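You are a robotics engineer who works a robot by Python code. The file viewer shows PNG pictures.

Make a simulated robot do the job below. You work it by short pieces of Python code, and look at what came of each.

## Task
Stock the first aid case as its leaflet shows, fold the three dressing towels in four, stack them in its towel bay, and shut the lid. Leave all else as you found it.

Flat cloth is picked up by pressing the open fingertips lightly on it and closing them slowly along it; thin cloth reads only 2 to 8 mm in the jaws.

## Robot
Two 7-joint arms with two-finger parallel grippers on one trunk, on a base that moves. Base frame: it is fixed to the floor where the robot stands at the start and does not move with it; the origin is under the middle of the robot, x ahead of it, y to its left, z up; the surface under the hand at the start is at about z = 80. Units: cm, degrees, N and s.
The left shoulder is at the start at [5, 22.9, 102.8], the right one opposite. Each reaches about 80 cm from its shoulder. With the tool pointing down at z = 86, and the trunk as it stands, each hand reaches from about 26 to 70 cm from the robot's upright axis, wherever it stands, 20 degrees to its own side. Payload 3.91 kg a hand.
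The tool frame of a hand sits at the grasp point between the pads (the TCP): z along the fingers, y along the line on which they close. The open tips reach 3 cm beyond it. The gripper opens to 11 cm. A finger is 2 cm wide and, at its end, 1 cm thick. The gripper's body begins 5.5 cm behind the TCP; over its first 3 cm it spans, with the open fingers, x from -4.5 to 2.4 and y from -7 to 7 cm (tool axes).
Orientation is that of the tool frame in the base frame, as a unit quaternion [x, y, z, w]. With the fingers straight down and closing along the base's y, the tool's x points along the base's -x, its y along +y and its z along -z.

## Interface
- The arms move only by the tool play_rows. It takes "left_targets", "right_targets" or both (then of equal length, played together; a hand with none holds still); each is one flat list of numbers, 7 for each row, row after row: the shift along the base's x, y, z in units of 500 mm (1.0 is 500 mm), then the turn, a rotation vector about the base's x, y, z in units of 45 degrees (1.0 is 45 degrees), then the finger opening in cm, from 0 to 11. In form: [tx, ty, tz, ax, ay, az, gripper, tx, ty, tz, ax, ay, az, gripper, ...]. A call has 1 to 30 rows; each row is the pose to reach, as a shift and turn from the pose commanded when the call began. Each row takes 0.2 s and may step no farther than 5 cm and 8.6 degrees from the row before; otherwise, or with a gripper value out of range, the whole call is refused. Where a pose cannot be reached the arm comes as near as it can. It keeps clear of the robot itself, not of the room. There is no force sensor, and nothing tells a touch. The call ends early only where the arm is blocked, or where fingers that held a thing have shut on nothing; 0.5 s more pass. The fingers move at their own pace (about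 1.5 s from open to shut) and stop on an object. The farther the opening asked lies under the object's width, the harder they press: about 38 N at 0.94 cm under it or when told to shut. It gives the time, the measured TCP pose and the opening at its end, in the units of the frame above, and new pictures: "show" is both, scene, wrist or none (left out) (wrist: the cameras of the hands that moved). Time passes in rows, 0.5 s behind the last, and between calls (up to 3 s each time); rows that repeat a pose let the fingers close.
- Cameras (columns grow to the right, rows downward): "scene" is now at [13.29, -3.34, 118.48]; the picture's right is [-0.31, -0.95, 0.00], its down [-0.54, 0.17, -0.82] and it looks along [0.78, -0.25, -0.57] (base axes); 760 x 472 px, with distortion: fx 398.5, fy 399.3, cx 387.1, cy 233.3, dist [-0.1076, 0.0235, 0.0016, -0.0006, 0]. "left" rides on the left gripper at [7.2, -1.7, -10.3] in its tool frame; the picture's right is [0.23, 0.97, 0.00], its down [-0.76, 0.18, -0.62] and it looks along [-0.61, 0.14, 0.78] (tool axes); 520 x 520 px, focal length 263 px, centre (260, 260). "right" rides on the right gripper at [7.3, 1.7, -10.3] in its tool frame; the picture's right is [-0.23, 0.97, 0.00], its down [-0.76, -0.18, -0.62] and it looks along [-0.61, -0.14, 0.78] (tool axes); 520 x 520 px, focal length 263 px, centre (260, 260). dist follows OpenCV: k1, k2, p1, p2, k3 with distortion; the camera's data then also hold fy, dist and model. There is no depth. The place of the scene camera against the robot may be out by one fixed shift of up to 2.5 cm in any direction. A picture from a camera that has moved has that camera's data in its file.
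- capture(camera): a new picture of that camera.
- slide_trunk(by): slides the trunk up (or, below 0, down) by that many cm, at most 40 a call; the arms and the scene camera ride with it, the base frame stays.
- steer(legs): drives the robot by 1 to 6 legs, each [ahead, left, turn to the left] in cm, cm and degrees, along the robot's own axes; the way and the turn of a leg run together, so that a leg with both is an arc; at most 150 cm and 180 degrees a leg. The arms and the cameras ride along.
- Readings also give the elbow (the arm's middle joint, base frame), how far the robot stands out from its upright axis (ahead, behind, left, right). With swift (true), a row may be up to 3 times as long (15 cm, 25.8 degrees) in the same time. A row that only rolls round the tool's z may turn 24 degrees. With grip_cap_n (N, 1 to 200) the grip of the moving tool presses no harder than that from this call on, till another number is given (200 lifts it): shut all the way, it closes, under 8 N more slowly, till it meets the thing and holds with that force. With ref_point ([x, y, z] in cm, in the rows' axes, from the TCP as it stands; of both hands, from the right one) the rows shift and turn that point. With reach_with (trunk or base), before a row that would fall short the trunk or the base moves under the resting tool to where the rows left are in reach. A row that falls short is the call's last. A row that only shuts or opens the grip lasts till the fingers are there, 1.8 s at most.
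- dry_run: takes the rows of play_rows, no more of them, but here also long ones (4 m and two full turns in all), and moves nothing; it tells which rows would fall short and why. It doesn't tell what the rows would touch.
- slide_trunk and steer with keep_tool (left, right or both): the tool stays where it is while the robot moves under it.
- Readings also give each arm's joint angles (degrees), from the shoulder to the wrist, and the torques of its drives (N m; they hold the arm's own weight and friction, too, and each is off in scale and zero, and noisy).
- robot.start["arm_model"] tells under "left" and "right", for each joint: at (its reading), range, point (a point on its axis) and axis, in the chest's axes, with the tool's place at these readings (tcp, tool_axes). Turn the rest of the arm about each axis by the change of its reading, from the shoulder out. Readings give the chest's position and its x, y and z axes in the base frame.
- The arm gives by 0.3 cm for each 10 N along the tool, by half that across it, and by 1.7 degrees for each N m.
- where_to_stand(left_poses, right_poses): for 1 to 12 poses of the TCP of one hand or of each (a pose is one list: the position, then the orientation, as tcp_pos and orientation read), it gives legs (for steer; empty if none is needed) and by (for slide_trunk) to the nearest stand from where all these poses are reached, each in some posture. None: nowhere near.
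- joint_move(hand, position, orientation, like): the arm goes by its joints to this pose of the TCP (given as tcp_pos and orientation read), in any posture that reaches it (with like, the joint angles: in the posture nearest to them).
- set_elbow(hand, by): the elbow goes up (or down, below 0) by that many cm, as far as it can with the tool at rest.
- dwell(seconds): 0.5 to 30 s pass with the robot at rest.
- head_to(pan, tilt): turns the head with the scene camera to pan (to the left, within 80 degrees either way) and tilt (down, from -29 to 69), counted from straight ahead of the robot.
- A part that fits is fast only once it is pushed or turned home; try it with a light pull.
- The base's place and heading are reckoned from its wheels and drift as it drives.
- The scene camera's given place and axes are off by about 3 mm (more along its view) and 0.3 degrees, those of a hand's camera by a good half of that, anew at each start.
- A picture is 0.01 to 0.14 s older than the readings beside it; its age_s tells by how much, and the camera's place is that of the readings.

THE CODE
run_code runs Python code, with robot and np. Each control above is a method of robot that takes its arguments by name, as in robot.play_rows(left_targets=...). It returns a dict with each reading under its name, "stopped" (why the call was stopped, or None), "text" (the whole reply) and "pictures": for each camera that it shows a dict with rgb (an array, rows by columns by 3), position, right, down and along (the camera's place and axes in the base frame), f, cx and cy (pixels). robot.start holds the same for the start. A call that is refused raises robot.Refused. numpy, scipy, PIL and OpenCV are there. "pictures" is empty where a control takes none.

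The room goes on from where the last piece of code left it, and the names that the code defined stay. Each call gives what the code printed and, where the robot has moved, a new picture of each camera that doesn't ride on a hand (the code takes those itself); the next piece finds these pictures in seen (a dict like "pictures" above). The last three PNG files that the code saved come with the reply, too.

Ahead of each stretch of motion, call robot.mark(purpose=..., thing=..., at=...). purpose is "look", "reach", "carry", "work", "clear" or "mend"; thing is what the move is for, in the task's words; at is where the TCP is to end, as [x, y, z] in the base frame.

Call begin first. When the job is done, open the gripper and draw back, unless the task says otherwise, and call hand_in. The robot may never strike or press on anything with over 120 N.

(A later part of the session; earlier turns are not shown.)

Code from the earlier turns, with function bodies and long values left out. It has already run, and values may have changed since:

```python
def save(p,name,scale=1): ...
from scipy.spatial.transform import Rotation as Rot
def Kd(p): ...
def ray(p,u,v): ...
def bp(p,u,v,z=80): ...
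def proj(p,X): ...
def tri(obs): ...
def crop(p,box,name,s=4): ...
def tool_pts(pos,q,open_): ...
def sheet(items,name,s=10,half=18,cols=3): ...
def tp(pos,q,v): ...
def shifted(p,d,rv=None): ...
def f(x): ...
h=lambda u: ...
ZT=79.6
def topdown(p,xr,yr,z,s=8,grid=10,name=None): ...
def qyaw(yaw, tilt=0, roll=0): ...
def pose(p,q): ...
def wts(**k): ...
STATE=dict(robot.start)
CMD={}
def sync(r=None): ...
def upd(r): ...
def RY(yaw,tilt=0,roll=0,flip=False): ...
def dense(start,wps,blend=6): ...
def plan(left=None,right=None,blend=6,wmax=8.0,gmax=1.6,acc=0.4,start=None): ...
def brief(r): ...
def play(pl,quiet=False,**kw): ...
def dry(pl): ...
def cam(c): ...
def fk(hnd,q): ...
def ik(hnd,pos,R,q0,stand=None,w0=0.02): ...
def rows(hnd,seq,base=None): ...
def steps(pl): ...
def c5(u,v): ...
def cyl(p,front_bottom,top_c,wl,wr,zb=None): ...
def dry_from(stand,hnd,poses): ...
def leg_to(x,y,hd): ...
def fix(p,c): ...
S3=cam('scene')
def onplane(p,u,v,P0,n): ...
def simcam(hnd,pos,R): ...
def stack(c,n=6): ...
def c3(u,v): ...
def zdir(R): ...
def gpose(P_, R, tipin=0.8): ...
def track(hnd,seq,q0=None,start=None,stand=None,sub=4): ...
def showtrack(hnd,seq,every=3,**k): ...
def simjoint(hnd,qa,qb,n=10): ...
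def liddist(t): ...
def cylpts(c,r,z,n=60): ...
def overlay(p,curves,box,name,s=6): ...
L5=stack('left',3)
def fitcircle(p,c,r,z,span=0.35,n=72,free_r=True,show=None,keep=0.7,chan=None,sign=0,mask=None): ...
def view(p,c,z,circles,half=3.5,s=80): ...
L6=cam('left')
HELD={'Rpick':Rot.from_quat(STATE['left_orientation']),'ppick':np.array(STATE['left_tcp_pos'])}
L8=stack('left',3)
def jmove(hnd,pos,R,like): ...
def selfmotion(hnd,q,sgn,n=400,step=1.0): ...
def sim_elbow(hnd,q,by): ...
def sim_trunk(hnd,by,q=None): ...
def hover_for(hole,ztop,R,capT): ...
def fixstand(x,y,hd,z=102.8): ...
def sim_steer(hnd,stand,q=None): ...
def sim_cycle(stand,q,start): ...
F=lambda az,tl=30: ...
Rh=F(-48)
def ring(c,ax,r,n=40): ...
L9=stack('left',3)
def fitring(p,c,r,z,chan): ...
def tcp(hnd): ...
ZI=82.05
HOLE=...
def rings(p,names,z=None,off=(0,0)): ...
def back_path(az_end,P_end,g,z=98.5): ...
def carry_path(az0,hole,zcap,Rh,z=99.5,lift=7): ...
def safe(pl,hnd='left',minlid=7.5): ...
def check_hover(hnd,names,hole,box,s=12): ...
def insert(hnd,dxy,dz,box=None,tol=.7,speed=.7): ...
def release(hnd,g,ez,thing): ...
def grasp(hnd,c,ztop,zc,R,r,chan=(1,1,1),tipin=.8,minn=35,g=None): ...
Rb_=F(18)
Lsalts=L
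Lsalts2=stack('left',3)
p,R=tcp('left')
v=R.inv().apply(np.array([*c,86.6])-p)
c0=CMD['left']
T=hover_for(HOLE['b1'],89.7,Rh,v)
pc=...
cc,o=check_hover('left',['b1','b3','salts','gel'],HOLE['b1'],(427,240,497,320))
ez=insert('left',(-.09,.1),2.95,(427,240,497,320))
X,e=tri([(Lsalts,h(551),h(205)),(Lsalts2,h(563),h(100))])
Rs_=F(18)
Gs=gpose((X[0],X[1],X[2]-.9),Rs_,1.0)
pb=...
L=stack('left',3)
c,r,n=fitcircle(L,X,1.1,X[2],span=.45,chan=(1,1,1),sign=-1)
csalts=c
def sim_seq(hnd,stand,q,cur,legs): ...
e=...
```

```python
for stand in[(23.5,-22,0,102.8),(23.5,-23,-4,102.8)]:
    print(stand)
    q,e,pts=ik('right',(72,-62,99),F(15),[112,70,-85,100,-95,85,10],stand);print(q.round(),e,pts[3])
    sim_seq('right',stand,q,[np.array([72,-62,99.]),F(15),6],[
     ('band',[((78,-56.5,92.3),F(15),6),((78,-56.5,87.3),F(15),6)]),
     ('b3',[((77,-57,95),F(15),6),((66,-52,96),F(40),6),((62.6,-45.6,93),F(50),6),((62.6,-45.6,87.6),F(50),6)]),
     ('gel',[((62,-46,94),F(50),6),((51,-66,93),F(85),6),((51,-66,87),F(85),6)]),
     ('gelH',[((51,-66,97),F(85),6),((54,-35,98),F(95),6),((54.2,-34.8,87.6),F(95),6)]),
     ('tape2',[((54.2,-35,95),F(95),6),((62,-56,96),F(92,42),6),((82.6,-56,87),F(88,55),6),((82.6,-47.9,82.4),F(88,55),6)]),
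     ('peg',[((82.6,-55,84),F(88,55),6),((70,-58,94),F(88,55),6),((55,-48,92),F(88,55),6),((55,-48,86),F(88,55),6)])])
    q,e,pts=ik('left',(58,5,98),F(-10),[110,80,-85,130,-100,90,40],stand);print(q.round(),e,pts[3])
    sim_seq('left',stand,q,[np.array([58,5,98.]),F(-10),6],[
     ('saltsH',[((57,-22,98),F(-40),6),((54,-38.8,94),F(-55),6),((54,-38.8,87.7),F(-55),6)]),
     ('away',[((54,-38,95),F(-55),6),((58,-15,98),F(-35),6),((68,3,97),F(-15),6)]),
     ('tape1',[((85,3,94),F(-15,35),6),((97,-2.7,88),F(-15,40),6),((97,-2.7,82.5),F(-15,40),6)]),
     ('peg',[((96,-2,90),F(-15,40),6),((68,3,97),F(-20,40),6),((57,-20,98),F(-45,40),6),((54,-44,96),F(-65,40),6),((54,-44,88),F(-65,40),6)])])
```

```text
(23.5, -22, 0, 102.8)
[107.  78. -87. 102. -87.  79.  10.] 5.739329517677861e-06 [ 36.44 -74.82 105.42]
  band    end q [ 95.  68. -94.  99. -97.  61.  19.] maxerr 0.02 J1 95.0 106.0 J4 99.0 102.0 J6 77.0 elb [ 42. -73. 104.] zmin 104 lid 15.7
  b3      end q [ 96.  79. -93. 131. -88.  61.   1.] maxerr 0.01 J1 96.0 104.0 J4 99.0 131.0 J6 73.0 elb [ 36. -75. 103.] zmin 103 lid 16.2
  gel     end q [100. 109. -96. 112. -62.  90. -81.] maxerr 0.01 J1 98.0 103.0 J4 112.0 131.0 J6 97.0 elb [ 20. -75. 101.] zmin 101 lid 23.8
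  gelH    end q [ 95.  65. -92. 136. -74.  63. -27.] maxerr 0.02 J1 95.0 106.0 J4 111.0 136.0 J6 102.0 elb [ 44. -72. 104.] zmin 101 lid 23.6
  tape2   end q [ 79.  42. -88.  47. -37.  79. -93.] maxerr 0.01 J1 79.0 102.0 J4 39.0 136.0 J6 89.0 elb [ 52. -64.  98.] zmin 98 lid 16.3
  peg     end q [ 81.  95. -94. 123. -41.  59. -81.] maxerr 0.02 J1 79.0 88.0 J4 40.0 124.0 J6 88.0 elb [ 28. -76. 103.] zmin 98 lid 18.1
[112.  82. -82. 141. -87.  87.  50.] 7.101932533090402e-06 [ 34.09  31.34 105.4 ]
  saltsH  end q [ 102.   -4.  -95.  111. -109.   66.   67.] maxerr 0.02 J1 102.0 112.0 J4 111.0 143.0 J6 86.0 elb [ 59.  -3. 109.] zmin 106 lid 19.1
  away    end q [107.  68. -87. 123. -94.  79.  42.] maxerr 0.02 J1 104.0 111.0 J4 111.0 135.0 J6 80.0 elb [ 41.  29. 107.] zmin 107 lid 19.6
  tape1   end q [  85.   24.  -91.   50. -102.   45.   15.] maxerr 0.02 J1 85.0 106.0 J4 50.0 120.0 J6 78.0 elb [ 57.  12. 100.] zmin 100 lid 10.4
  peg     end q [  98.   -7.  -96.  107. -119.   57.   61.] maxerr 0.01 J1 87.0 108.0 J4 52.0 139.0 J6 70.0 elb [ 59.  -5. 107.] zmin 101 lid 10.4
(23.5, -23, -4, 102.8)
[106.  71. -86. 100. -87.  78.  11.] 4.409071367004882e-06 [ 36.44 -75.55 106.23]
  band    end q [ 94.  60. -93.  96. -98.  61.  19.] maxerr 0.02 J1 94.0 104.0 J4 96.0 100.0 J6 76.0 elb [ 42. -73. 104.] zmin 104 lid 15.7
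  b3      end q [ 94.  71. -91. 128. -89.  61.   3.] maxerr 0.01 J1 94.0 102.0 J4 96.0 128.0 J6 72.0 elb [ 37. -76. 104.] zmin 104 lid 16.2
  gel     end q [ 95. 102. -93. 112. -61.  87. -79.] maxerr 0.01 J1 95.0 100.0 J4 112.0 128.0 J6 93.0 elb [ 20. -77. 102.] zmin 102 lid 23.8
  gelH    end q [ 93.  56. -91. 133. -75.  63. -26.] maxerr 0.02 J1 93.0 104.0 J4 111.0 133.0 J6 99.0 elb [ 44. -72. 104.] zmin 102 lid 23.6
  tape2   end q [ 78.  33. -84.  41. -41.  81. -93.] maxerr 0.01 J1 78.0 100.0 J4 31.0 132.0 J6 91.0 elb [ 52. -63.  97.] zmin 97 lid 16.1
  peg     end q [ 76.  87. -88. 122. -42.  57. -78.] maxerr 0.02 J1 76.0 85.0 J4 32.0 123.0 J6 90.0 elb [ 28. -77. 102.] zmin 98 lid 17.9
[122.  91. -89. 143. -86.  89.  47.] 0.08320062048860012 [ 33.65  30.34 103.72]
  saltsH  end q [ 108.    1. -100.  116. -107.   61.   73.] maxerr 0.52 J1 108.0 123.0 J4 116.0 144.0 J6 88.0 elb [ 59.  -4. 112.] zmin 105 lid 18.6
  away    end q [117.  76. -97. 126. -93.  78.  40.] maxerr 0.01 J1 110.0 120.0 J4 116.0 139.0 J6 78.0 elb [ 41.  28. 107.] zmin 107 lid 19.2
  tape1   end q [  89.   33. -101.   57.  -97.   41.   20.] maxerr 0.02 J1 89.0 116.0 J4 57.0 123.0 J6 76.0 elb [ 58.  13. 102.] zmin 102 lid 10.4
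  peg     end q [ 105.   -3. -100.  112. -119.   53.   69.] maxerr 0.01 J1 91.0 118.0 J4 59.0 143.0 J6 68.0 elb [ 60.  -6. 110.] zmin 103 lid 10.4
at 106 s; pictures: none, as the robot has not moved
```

```python
standA=(23.5,-22,0)
def to_now(P_,R,stand):
    x,y,hd=stand[:3];cx,cy=STATE['chest position'][:2];chd=STATE['robot x, y, heading'][2];Rr=Rot.from_euler('z',chd-hd,degrees=True)
    return Rr.apply(np.array(P_,float)-[x,y,0])+[cx,cy,0],Rr*R
Pr,Rr_=to_now((72,-62,100),F(15),standA);print(Pr)
qb,e,pts=ik('right',Pr,Rr_,[112,78,-90,102,-87,79,10]);print(qb.round(),e,pts[3])
simjoint('right',STATE['right_joint angles'],qb,10)
```

```text
[ 19.49 -63.79 100.  ]
[112.  77. -90. 101. -86.  80.  10.] 1.0566758304000043e-06 [-12.8  -44.31 106.18]
0.0 [ 25.4 -48.7 104.5] dir [ 0.01  0.   -1.  ] elb [ -3. -40. 124.]
0.1 [ 19.2 -53.1 106.8] dir [ 0.08 -0.09 -0.99] elb [ -9. -37. 123.]
0.2 [ 13.1 -56.  107.6] dir [ 0.15 -0.16 -0.98] elb [-14. -35. 121.]
0.3 [  8.1 -57.9 106.7] dir [ 0.22 -0.2  -0.96] elb [-17. -34. 118.]
0.4 [  5.1 -59.3 104.5] dir [ 0.29 -0.21 -0.93] elb [-20. -34. 114.]
0.5 [  4.4 -60.5 101.8] dir [ 0.36 -0.21 -0.91] elb [-21. -34. 110.]
0.6 [  5.8 -61.5  99.4] dir [ 0.41 -0.2  -0.89] elb [-20. -36. 107.]
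0.7 [  8.7 -62.4  97.8] dir [ 0.45 -0.19 -0.87] elb [-19. -38. 104.]
0.8 [ 12.6 -63.1  97.4] dir [ 0.46 -0.19 -0.87] elb [-17. -40. 103.]
0.9 [ 16.6 -63.5  98.1] dir [ 0.44 -0.22 -0.87] elb [-15. -43. 104.]
1.0 [ 19.9 -63.8 100. ] dir [ 0.4  -0.3  -0.87] elb [-12. -44. 106.]
at 106 s; pictures: none, as the robot has not moved
```

```python
G=grasp('left',csalts,86.68,85.8,Rs_,1.08,chan=(1,1,1),tipin=1.0,minn=30)
assert 1.8<STATE['left_opening']<2.6
SALTS=dict(HELD)
Pl,Rl_=to_now((58,6,98),F(-10),standA);print(Pl,'left ready')
print(to_now((62,12,98),F(-5),standA)[0])
```

```text
before closing [102.87  35.32] 1.08 69 err [ 0.07 -0.07 -0.01]
rows 1
t=108.6 stopped=None
 left: [101.98, 35.01, 87.48] err [ 0.06 -0.04 -0.05] rot 0.3 open 2.3 J [104.0, 100.8, -95.8, 52.7, -108.3, 67.0, 22.8] elb [63.0, 31.6, 101.71]
 right: [25.32, -48.71, 104.59] err [ 0.01 -0.03  0.03] rot 0.1 open 10.99 J [-22.7, 137.5, 38.7, 102.8, -46.5, 86.1, -142.9] elb [-3.5, -39.92, 124.1]
 base [19.82, -0.9, -51.2] chest [20.27, -0.93, 102.86]
held [102.92  35.15] 1.08 69
capT [0.41 0.15 1.16]
[ 63.71 -10.27  98.  ] left ready
[70.89 -9.63 98.  ]
at 109 s; pictures: scene, l.png
```

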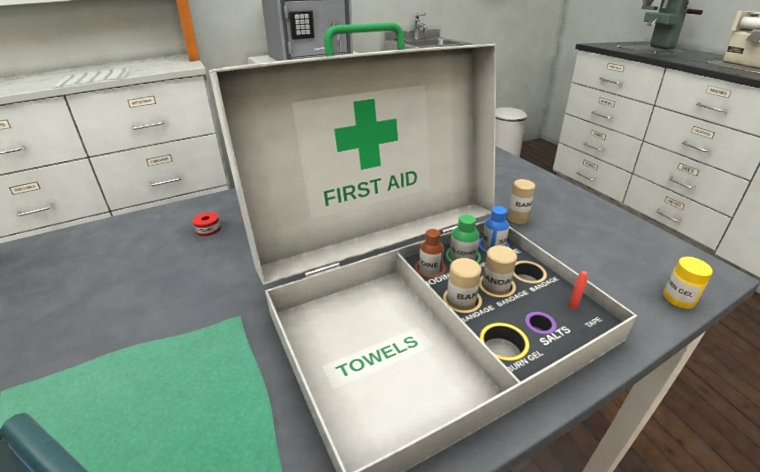

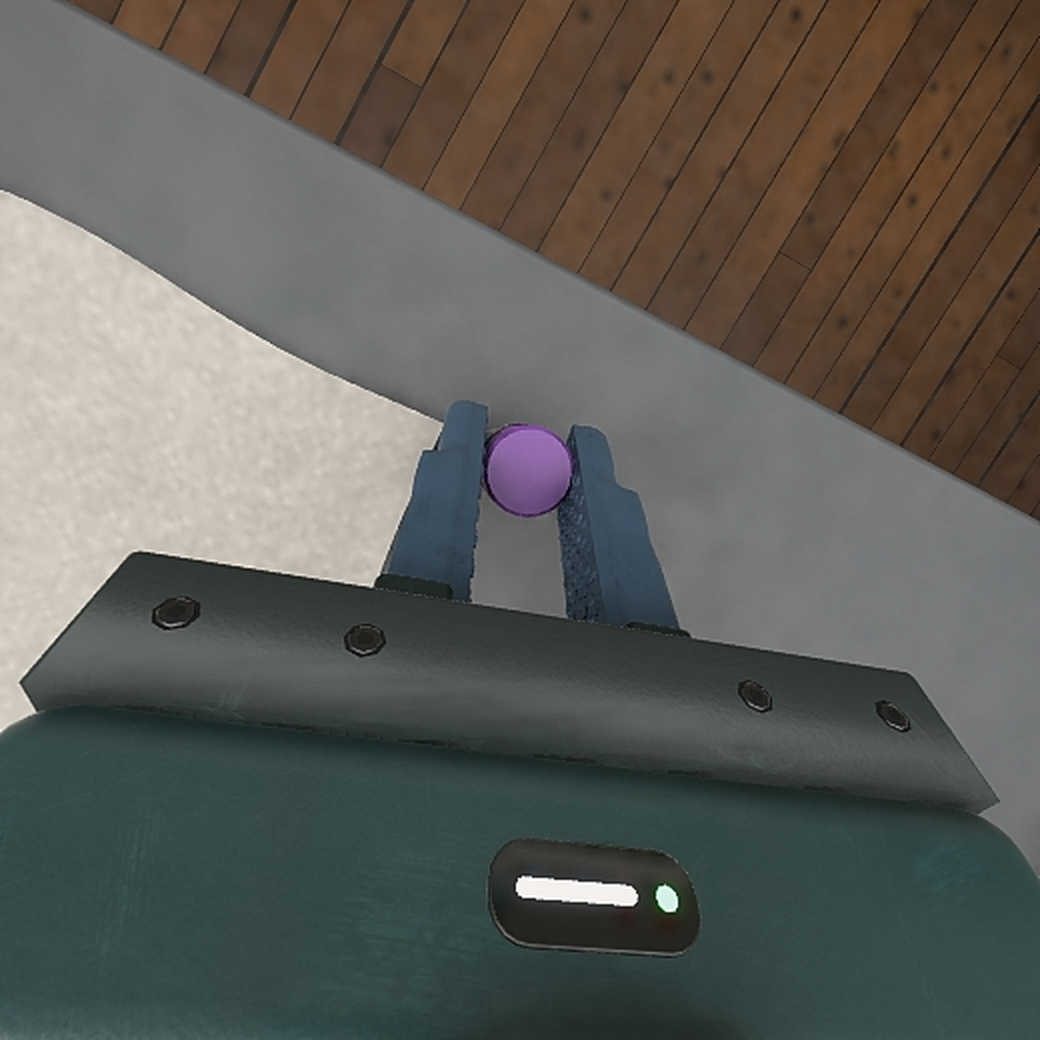

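```python
c0=CMD['left']
pc=plan(left=[(c0[0]+[-1,-.5,6],c0[1],0,3.5,4),((82,14,96.5),F(-8),0),((66.5,-6,98),F(-48),0)],blend=9);safe(pc)
robot.mark(purpose="carry", thing="salts", at=[66.5,-6,98])
play(pc)
robot.mark(purpose="reach", thing="bandage", at=[float(a) for a in Pr])
try: jmove('right',Pr,Rr_,qb)
except robot.Refused as e: print(e)
```

```text
model end q [112.  92. -80. 142. -89.  92.  53.] elb [ 66.  28. 104.] elb zmin 99 lid 20.4 maxerr 0.01 every row is in reach
rows 15
t=112.0 stopped=None
 left: [66.45, -6.03, 97.97] err [-0.05 -0.03 -0.03] rot 0.1 open 2.3 J [109.9, 92.1, -77.5, 141.8, -88.9, 92.4, 52.4] elb [65.89, 28.41, 103.41]
 right: [25.33, -48.71, 104.59] err [ 0.02 -0.03  0.03] rot 0.1 open 10.99 J [-22.6, 137.6, 38.8, 102.6, -46.4, 86.3, -143.0] elb [-3.5, -39.9, 123.99]
 base [19.82, -0.9, -51.2] chest [20.29, -0.92, 102.71]
t=116.9 stopped=None
 left: [66.5, -6.01, 97.95] err [ 0.   -0.01 -0.05] rot 0.2 open 2.3 J [125.9, 92.3, -93.6, 141.8, -89.3, 92.8, 52.4] elb [65.91, 28.31, 103.2]
 right: [19.48, -63.83, 99.97] err [-0.01 -0.04 -0.03] rot 0.3 open 10.99 J [111.1, 77.4, -89.5, 101.1, -85.9, 80.0, 9.5] elb [-12.7, -44.11, 106.0]
 base [19.82, -0.9, -51.2] chest [20.27, -0.92, 102.8]
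at 117 s; pictures: scene
```

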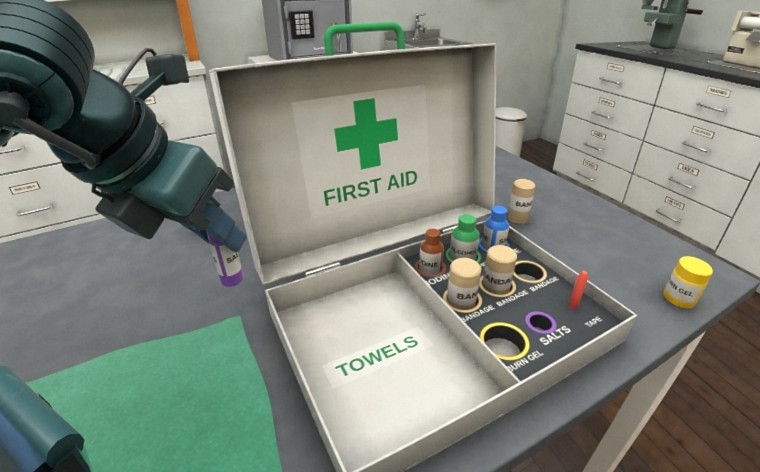

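```python
lg=leg_to(23.2,-22,0);print(lg)
robot.mark(purpose="reach", thing="bandage", at=[72,-62,100])
r=robot.steer(legs=[lg]);upd(r);sync(r);brief(r);print(r['stands out'])
r=robot.head_to(pan=-28,tilt=45);upd(r)
S=stack('scene',3);save(S,'s.png',2);Rr1=stack('right',3);save(Rr1,'r.png',2)
```

```text
[12.57959789890152, -18.1666590134263, 51.2]
t=119.6 stopped=None
 left: [56.03, 11.18, 97.96] err [0. 0. 0.] rot 0.0 open 2.3 J [125.9, 92.2, -93.6, 141.8, -89.3, 92.8, 52.4] elb [28.61, 31.9, 103.19]
 right: [72.59, -61.48, 100.0] err [0. 0. 0.] rot 0.0 open 10.99 J [111.1, 77.4, -89.4, 101.1, -85.9, 80.0, 9.5] elb [37.29, -74.69, 105.99]
 base [23.63, -22.07, 0.7] chest [23.53, -22.12, 102.81]
[52.0, 30.0, 60.0, 59.0]
at 121 s; pictures: scene, s.png, r.png
```

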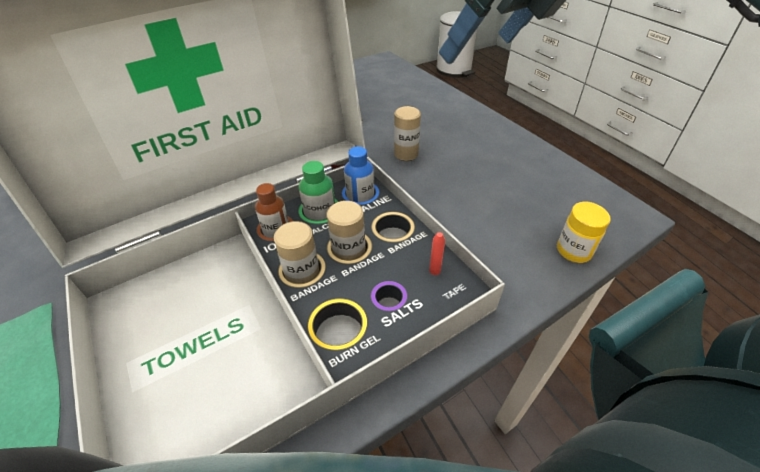

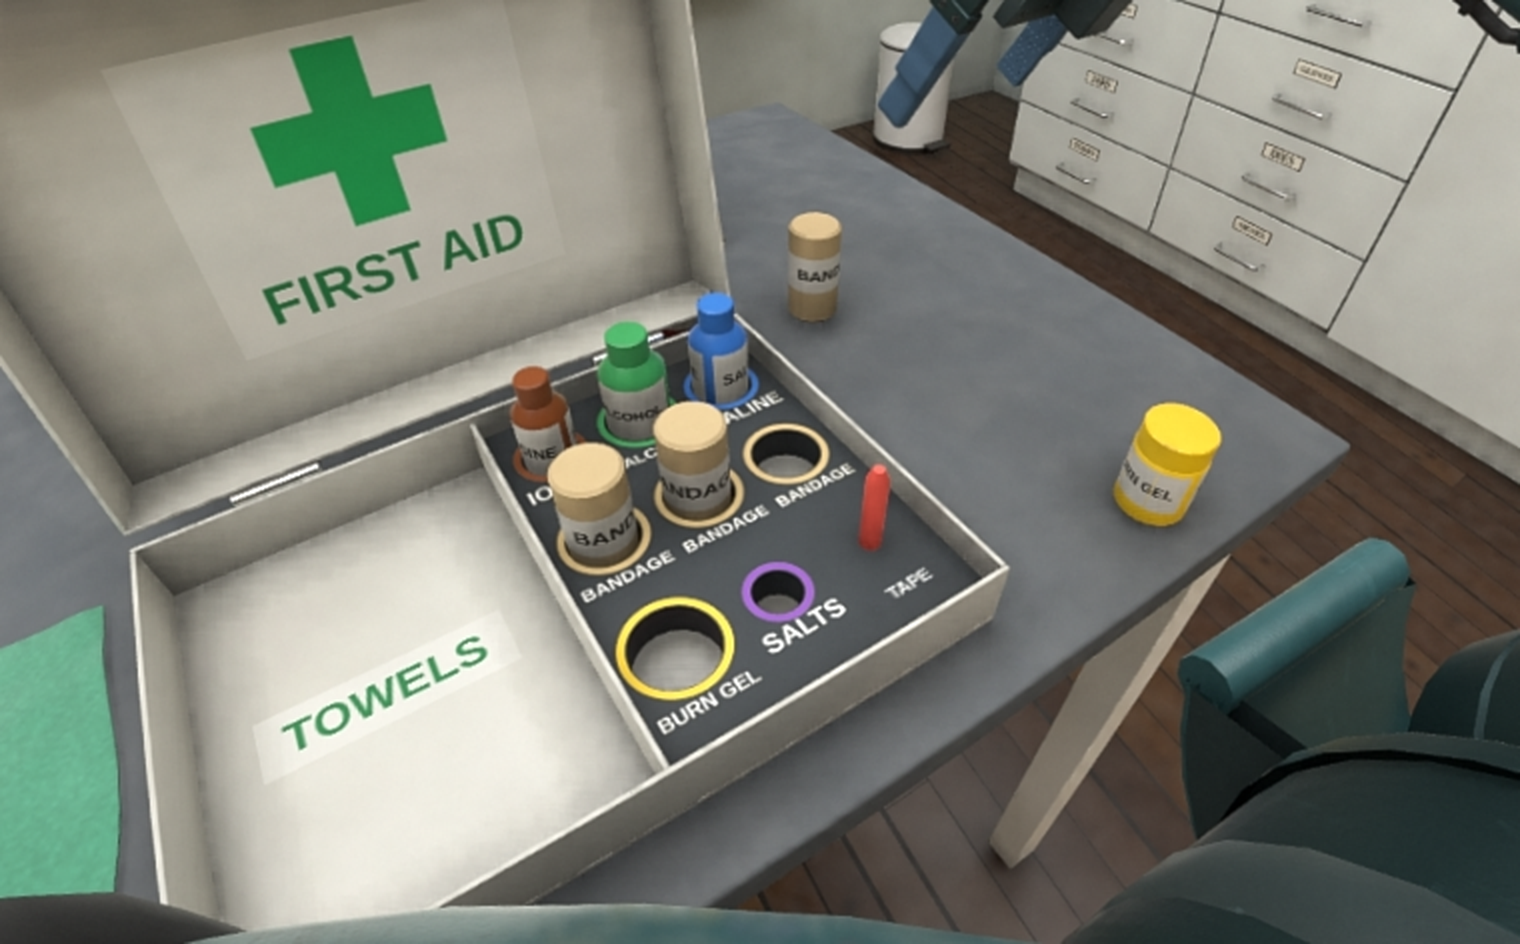

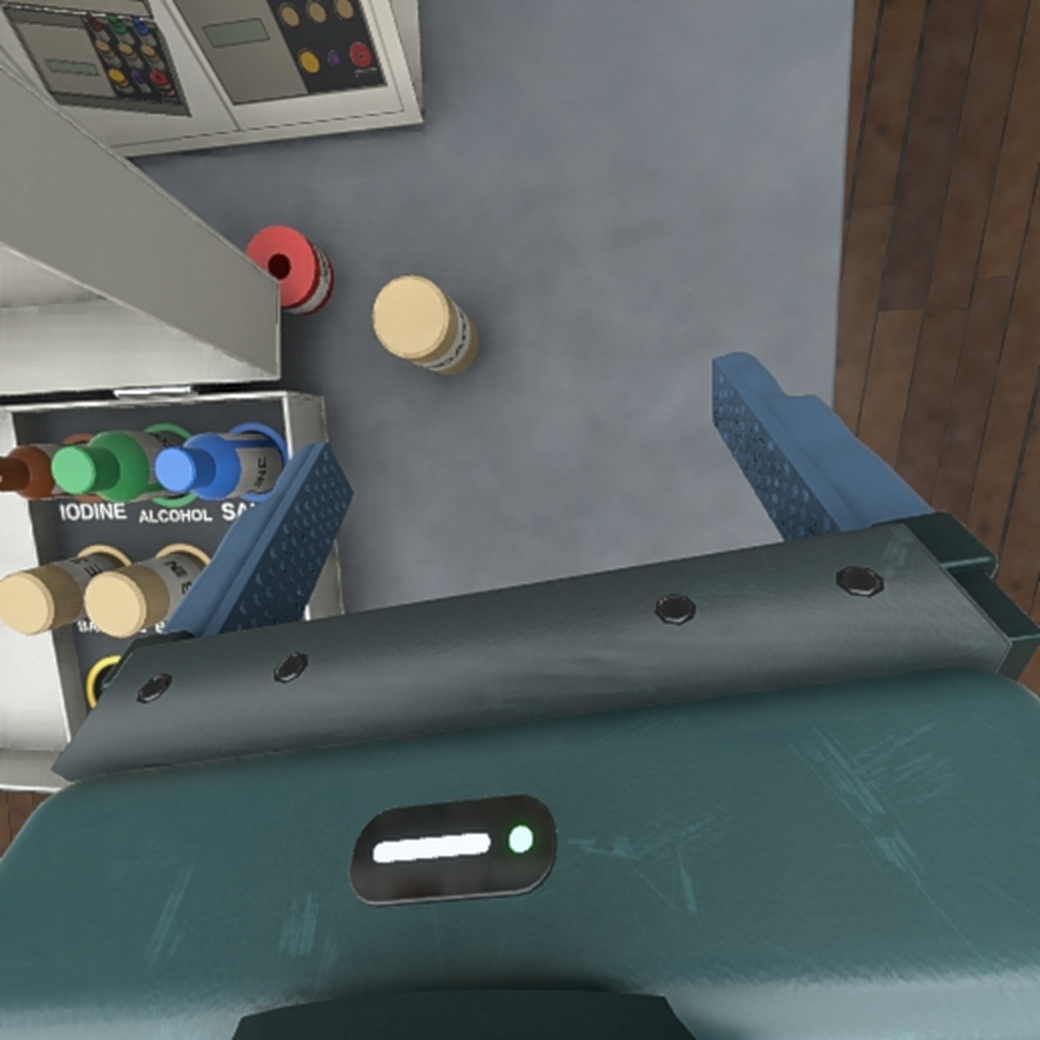

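```python
print('band top',tri([(Rr1,h(411),h(317)),(S,h(815),h(225))]))
for zz in(86.2,86.6,87):print(zz,fitcircle(Rr1,bp(Rr1,h(411),h(317),zz),1.9,zz,chan=(1,1,-1),sign=-1))
print('band base',bp(Rr1,h(449),h(342),ZT))
print('tape2 hole',bp(Rr1,h(278),h(265),81.55))
print('sal cap',tri([(Rr1,h(175),h(469)),(S,h(715),h(303))]),'alc',tri([(Rr1,h(72),h(468)),(S,h(625),h(333))]))
print('b2 top',tri([(Rr1,h(116),h(602)),(S,h(691),h(423))]),'b1',tri([(Rr1,h(25),h(601)),(S,h(587),h(469))]))
print('case FR top',bp(Rr1,h(286),h(392),84.0),'bottom',bp(Rr1,h(325),h(396),ZT))
print('lid rim bottom R',bp(Rr1,h(279),h(379),84.5),'lid back bottom',bp(Rr1,h(279),h(280),83.5))
print('card BR',bp(Rr1,h(424),h(122),ZT))
print('sal ring',fitring(Rr1,bp(Rr1,h(250),h(461),ZI),2.38,ZI,(-1,0,1)))
for n,u,v in[('gel',675,648),('salts',778,591),('b3',786,454),('peg',869,541)]: print(n,bp(S,h(u),h(v),82.3))
print('gel jar',cyl(S,(h(1146),h(524)),(h(1182),h(428)),(h(1114),h(488)),(h(1188),h(505))))
```

```text
band top (array([ 78.89, -54.56,  87.61]), [0.21, 0.21])
86.2 (array([ 79.3 , -53.86]), np.float64(1.9448592726100733), 71)
86.6 (array([ 79.22, -54.  ]), np.float64(1.9157232822006034), 71)
87 (array([ 79.14, -54.14]), np.float64(1.8894841707621484), 70)
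band base [ 79.26 -54.14  79.6 ]
tape2 hole [ 82.68 -44.09  81.55]
sal cap (array([ 70.95, -43.31,  88.93]), [0.09, 0.09]) alc (array([ 70.53, -37.55,  88.88]), [0.02, 0.02])
b2 top (array([ 63.11, -38.37,  87.56]), [0.05, 0.05]) b1 (array([ 62.45, -32.49,  87.43]), [0.01, 0.01])
case FR top [ 75.3  -46.08  84.  ] bottom [ 75.41 -46.16  79.6 ]
lid rim bottom R [ 75.95 -45.96  84.5 ] lid back bottom [ 81.37 -45.33  83.5 ]
card BR [ 91.48 -51.92  79.6 ]
sal ring (array([ 70.97, -42.74]), np.float64(2.453546550302892), 28)
gel [ 54.09 -33.31  82.3 ]
salts [ 54.82 -39.28  82.3 ]
b3 [ 63.49 -44.32  82.3 ]
peg [ 55.49 -45.16  82.3 ]
gel jar (array([ 51.54, -64.23]), np.float64(4.355778059855273), np.float64(5.9867658531105405))
at 121 s; pictures: none, as the robot has not moved
```

```python
LIDO=np.array([72.7,-8.3,84.5])
Rb_=F(42);Gb=gpose((79.2,-54.05,85.7),Rb_,1.0)
pb=plan(right=[(Gb+[-1,-1,7],F(38),6.4,3),(Gb+[0,0,4.5],Rb_,6.2,3)]);safe(pb,'right')
robot.mark(purpose="reach", thing="bandage", at=list(Gb))
play(pb)
Rr2=stack('right',3);save(Rr2,'r.png',2)
c,r,n=fitcircle(Rr2,(79.2,-54.05),1.9,86.7,span=.5,chan=(1,1,-1),sign=-1);print(c,r,n)
view(Rr2,c,86.7,[(c,r)]).save('a.png')
```

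```text
model end q [ 99.  66. -93.  90. -77.  67. -18.] elb [ 44. -72. 105.] elb zmin 105 lid 16.4 maxerr 0.02 every row is in reach
rows 6
t=122.9 stopped=None
 left: [56.03, 11.16, 97.96] err [ 0.   -0.02  0.  ] rot 0.0 open 2.3 J [125.9, 92.2, -93.6, 141.8, -89.3, 92.8, 52.4] elb [28.61, 31.9, 103.19]
 right: [78.49, -54.68, 91.88] err [ 0.03  0.04 -0.05] rot 0.1 open 6.3 J [98.3, 65.3, -91.1, 90.2, -77.7, 67.8, -17.5] elb [43.7, -72.08, 104.9]
 base [23.64, -22.09, 0.7] chest [23.53, -22.15, 102.81]
[ 79.15 -54.09] 1.925224379241149 69
at 123 s; pictures: scene, r.png, a.png
```

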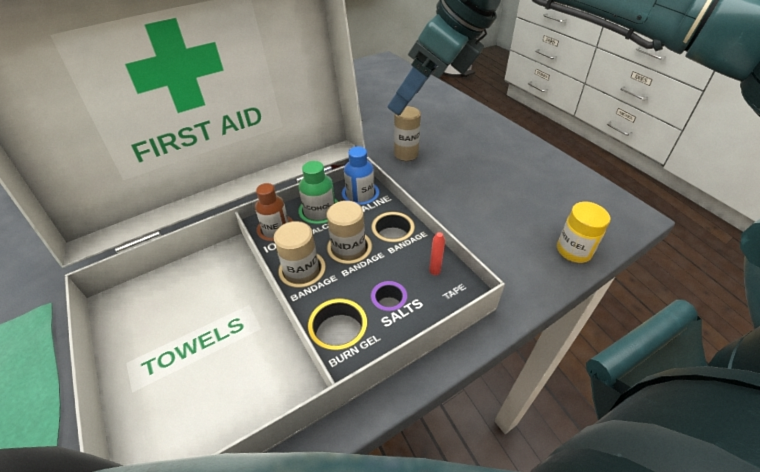

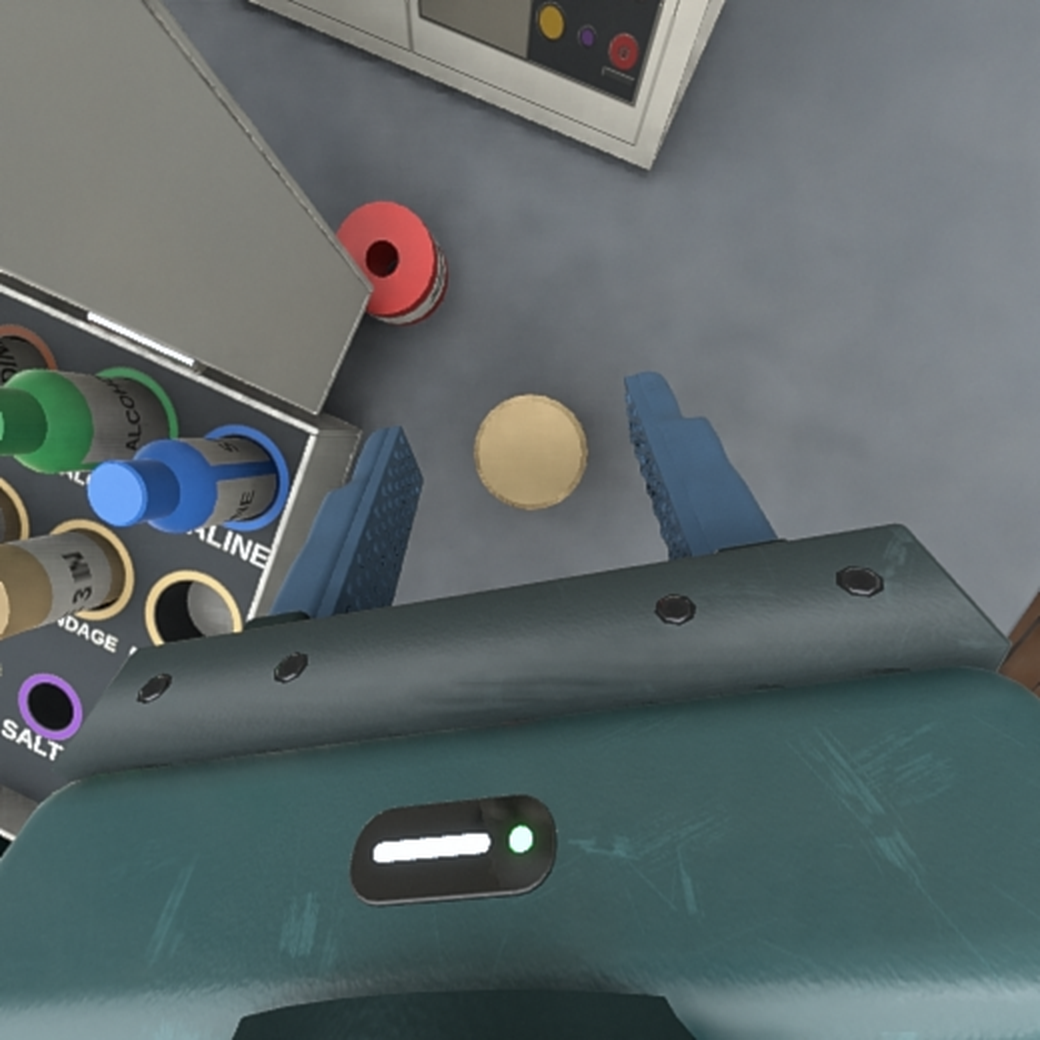

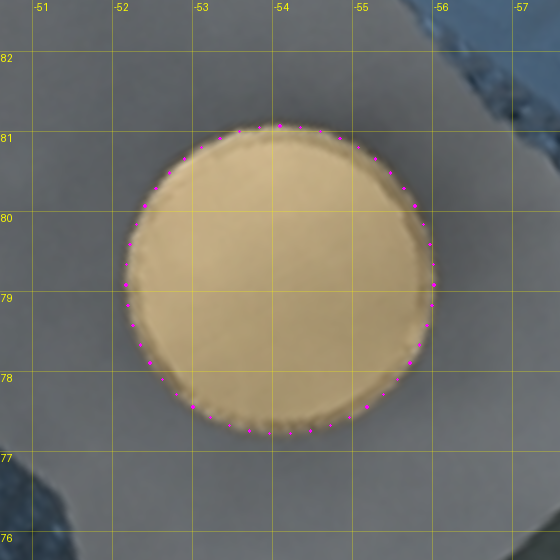

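```python
for zz in(82.05,82.35,82.65):
    a=fitring(Rr2,bp(Rr2,h(194),h(617),zz),2.5,zz,(1,0,-1));b=fitring(Rr2,bp(Rr2,h(50),h(706),zz),1.8,zz,(1,-2,1));s_=fitring(Rr2,bp(Rr2,h(243),h(477),zz),2.38,zz,(-1,0,1));print(zz,a,b,s_,np.linalg.norm(a[0]-b[0]),np.linalg.norm(s_[0]-b[0]))
print('left-frame',np.linalg.norm(HOLE['b3']-HOLE['salts']),np.linalg.norm(HOLE['sal']-HOLE['salts']))
print('tape2',tri([(Rr1,h(278),h(265)),(Rr2,h(382),h(258))]),'lid back bottom',tri([(Rr1,h(279),h(280)),(Rr2,h(372),h(291))]),'rim',tri([(Rr1,h(279),h(379)),(Rr2,h(319),h(414))]))
G=grasp('right',c,86.9,85.9,Rb_,1.9,chan=(1,1,-1),tipin=1.0)
Rr3=stack('right',3)
```

```text
82.05 (array([ 63.34, -43.73]), np.float64(2.527731147339734), 43) (array([ 54.59, -38.87]), np.float64(1.8151046435687894), 59) (array([ 70.9 , -42.84]), np.float64(2.4256904036176214), 47) 10.009398899410717 16.78300224421754
82.35 (array([ 63.57, -43.88]), np.float64(2.4939014397573085), 42) (array([ 54.94, -39.1 ]), np.float64(1.787372408629299), 64) (array([ 71.03, -43.  ]), np.float64(2.391960492271755), 48) 9.868190569568078 16.555727560774553
82.65 (array([ 63.8 , -44.04]), np.float64(2.4605467415712554), 43) (array([ 55.27, -39.31]), np.float64(1.766600612139934), 67) (array([ 71.16, -43.17]), np.float64(2.3605996604763235), 47) 9.752579566311217 16.349835188854144
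left-frame 9.98065367471986 16.758476349692053
tape2 (array([ 82.53, -44.43,  82.12]), [0.01, 0.01]) lid back bottom (array([ 81.15, -45.75,  84.3 ]), [0.07, 0.07]) rim (array([ 75.97, -45.93,  84.4 ]), [0.03, 0.03])
before closing [ 79.15 -54.03] 1.91 71 err [ 0.02 -0.   -0.02]
rows 1
t=124.8 stopped=None
 left: [56.04, 11.15, 97.96] err [ 0.01 -0.03  0.  ] rot 0.0 open 2.3 J [125.9, 92.2, -93.6, 141.8, -89.3, 92.8, 52.4] elb [28.61, 31.9, 103.19]
 right: [78.43, -54.76, 87.6] err [ 0.02 -0.   -0.03] rot 0.2 open 3.52 J [93.4, 66.1, -92.3, 91.1, -79.4, 62.2, -18.4] elb [43.5, -72.3, 103.59]
 base [23.64, -22.09, 0.7] chest [23.54, -22.15, 102.81]
held [ 79.26 -53.98] 1.8 53
capT [ 0.64 -0.02  1.18]
at 125 s; pictures: scene, l.png
```

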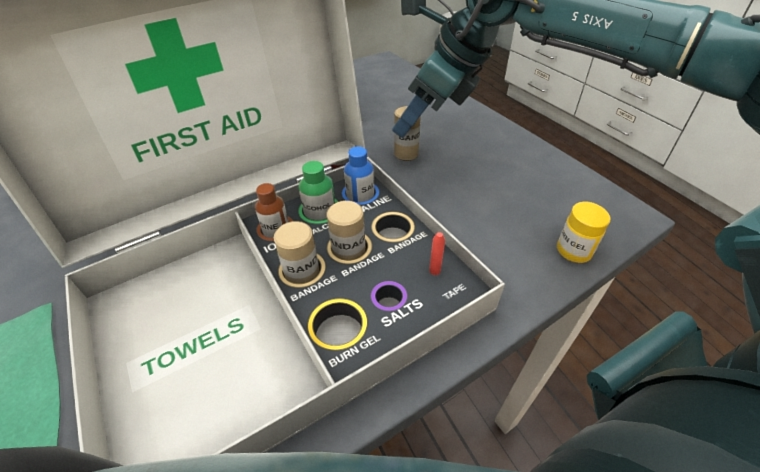

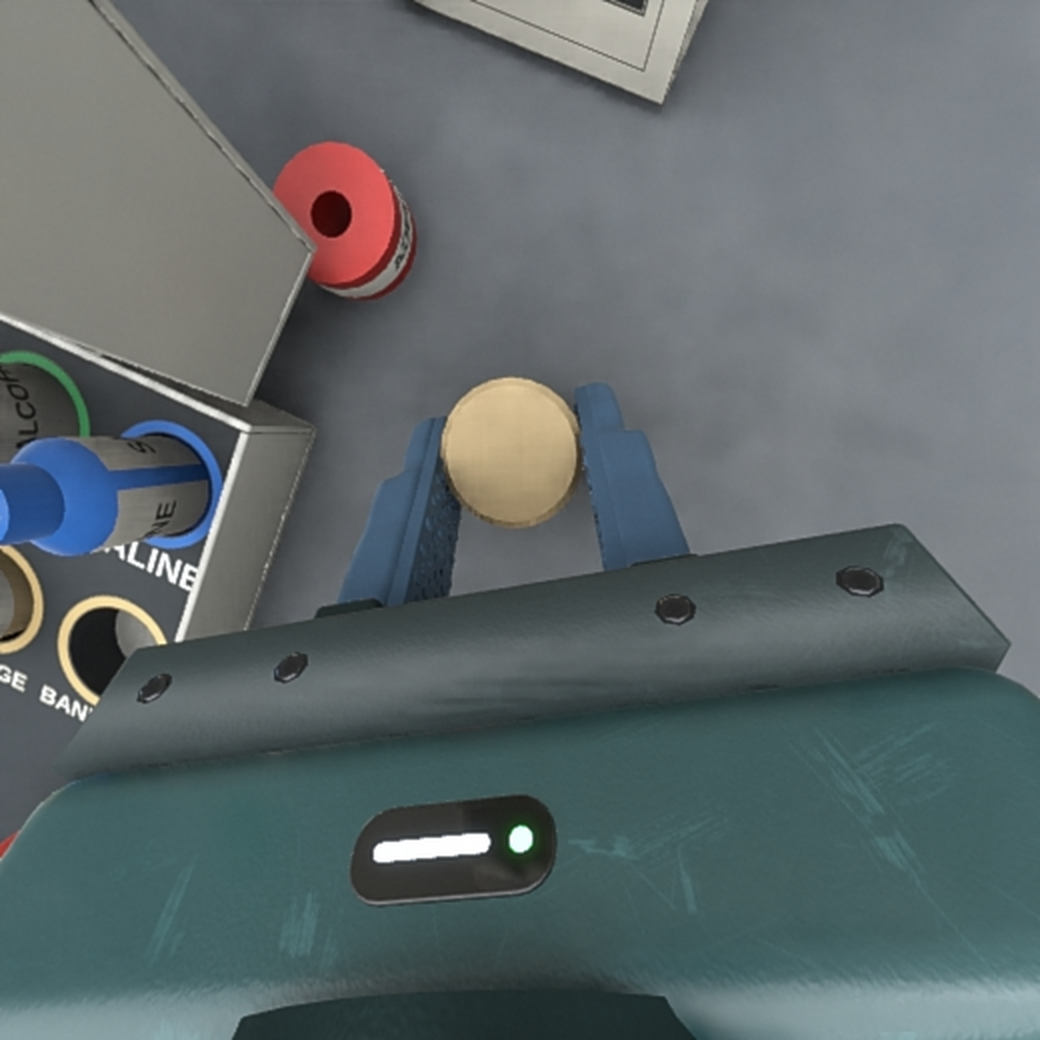

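```python
HOLE0={k:np.array(v,float) for k,v in HOLE.items()}
HOLE0['peg']=HOLE0['salts']-(HOLE0['b2']-HOLE0['b3'])
def remap(obs,ang=None):
    A=np.array([HOLE0[k] for k in obs]);B=np.array([obs[k] for k in obs]);a=A-A.mean(0);b=B-B.mean(0)
    th=np.arctan2((a[:,0]*b[:,1]-a[:,1]*b[:,0]).sum(),(a*b).sum()) if ang is None else np.radians(ang)
    M=np.array([[np.cos(th),-np.sin(th)],[np.sin(th),np.cos(th)]])
    for k in HOLE0: HOLE[k]=M@(HOLE0[k]-A.mean(0))+B.mean(0)
    print('angle',np.degrees(th).round(2),{k:(HOLE[k]-obs[k]).round(2) for k in obs})
ZI=82.15
remap({'b3':np.array([63.42,-43.78]),'salts':np.array([54.71,-38.95]),'sal':np.array([70.94,-42.89])})
p,R=tcp('right');v=R.inv().apply(np.array([79.19,-54.02,86.85])-p);print(v);HELD['capT']=v;HELD['r']=1.9
Rh3=F(70);T=hover_for(HOLE['b3'],89.95,Rh3,v);c0=CMD['right']
pc=plan(right=[(c0[0]+[-1,-.5,7],c0[1],0,3.5,4),(T+[0,-1.5,4.3],Rh3,0,None,3),(T,Rh3,0,1.8)],blend=9);safe(pc,'right')
robot.mark(purpose="carry", thing="bandage", at=list(T-[0,0,2.8]))
play(pc)
cc,o=check_hover('right',['salts','gel','sal'],HOLE['b3'],(355,170,435,255),s=11)
```

```text
angle 2.2 {'b3': array([0.  , 0.01]), 'salts': array([-0.03,  0.  ]), 'sal': array([ 0.03, -0.01])}
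[ 0.55 -0.04  1.18]
model end q [ 97.  76. -89. 123. -72.  68. -24.] elb [ 38. -75. 104.] elb zmin 104 lid 16.4 maxerr 0.01 every row is in reach
rows 10
t=127.1 stopped=None
 left: [56.04, 11.15, 97.96] err [ 0.01 -0.03  0.  ] rot 0.0 open 2.3 J [125.9, 92.2, -93.6, 141.8, -89.3, 92.8, 52.4] elb [28.61, 31.9, 103.19]
 right: [63.1, -44.73, 90.69] err [ 0.01  0.05 -0.01] rot 0.2 open 3.52 J [96.6, 76.2, -88.4, 123.1, -72.4, 68.1, -23.9] elb [38.38, -74.5, 103.89]
 base [23.64, -22.09, 0.7] chest [23.54, -22.15, 102.78]
cap pred [ 63.42 -43.72  89.94] seen (array([ 63.48, -43.71]), np.float64(1.81177471773513), 46) to hole [-0.05 -0.06]
  salts [ 54.63 -38.69] 1.82 72 d [-0.06  0.25]
  gel [ 53.93 -32.83] 2.83 71 d [-0.03  0.27]
  sal [ 70.99 -42.66] 2.43 47 d [0.03 0.24]
at 127 s; pictures: scene, b.png, a.png
```

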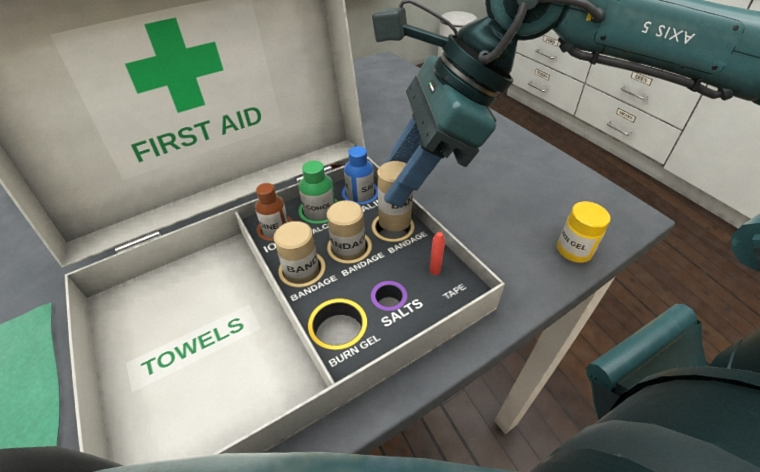

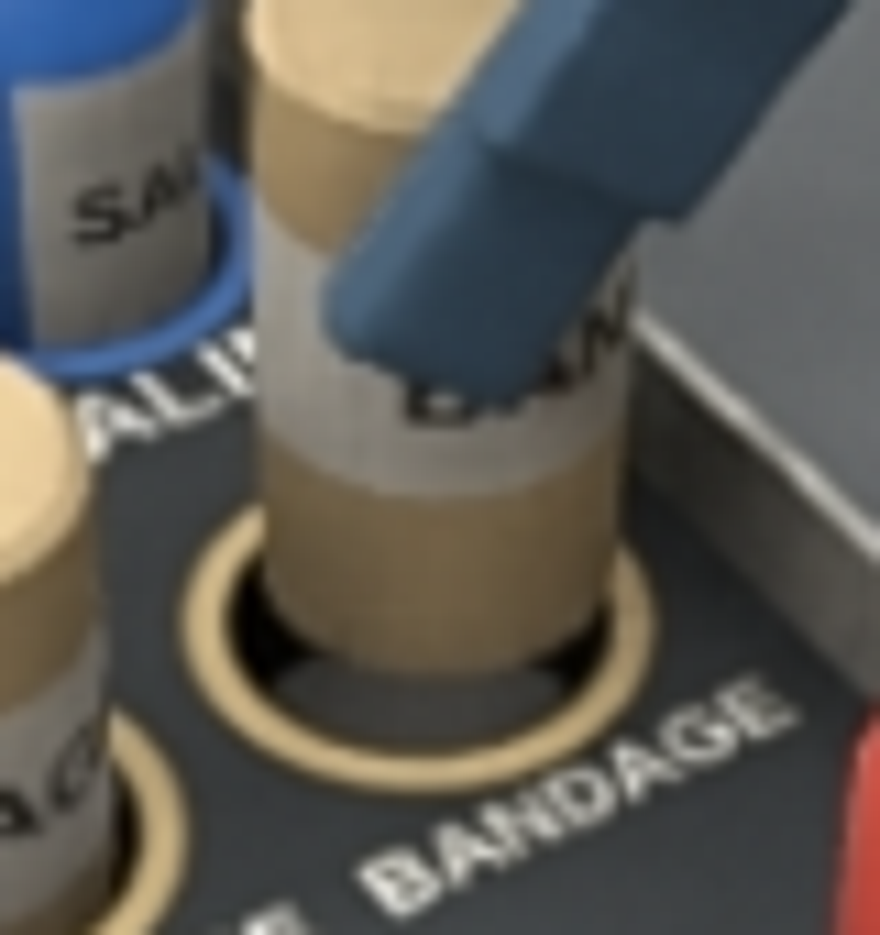

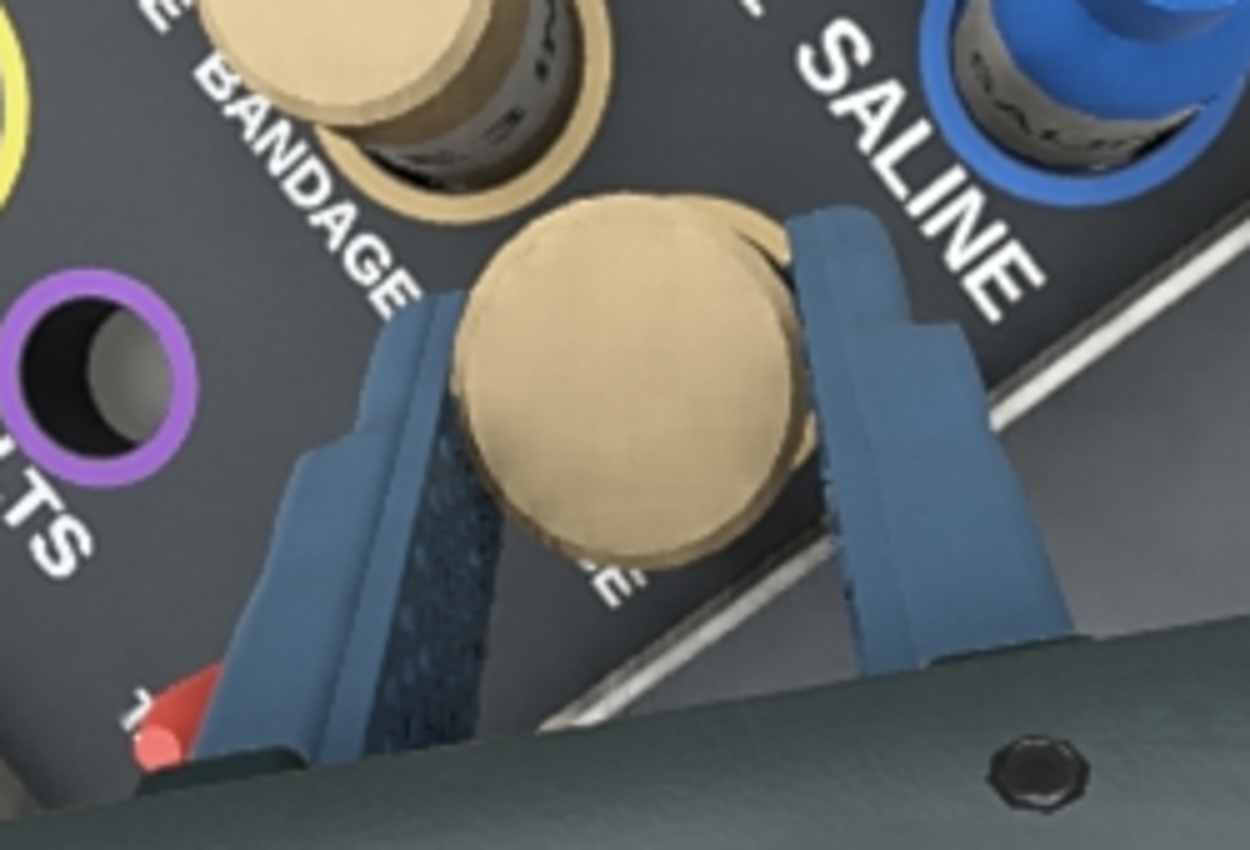

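```python
remap({k:o[k][0] for k in('salts','gel','sal')});HOLE_R={k:v.copy() for k,v in HOLE.items()}
Rr4=stack('right',3);save(Rr4,'r.png',2)
ez=insert('right',(0.0,.21),3.0,(355,170,435,255))
release('right',4.8,ez,'bandage')
print('peg top',tri([(Rr4,130+157/5-.4,150+746/5-.4),(S,h(878),h(469))]))
```

```text
angle 2.21 {'salts': array([0.04, 0.  ]), 'gel': array([ 0.01, -0.02]), 'sal': array([-0.05,  0.01])}
rows 6
t=128.6 stopped=None
 left: [55.99, 11.17, 97.99] err [-0.04 -0.01  0.03] rot 0.0 open 2.3 J [126.0, 92.2, -93.6, 141.8, -89.2, 92.9, 52.4] elb [28.7, 31.88, 103.2]
 right: [63.11, -44.58, 87.93] err [ 0.02 -0.01  0.23] rot 0.2 open 3.52 J [96.3, 76.3, -93.7, 123.7, -75.3, 63.5, -24.8] elb [38.4, -74.48, 103.69]
 base [23.64, -22.09, 0.7] chest [23.49, -22.13, 102.77]
torques [5.94, -1.1, 3.65, -0.11, -0.17, 0.02, 0.0]
open 4.81
peg top (array([ 55.42, -44.74,  87.97]), [0.28, 0.28])
at 129 s; pictures: scene, r.png, b.png
```

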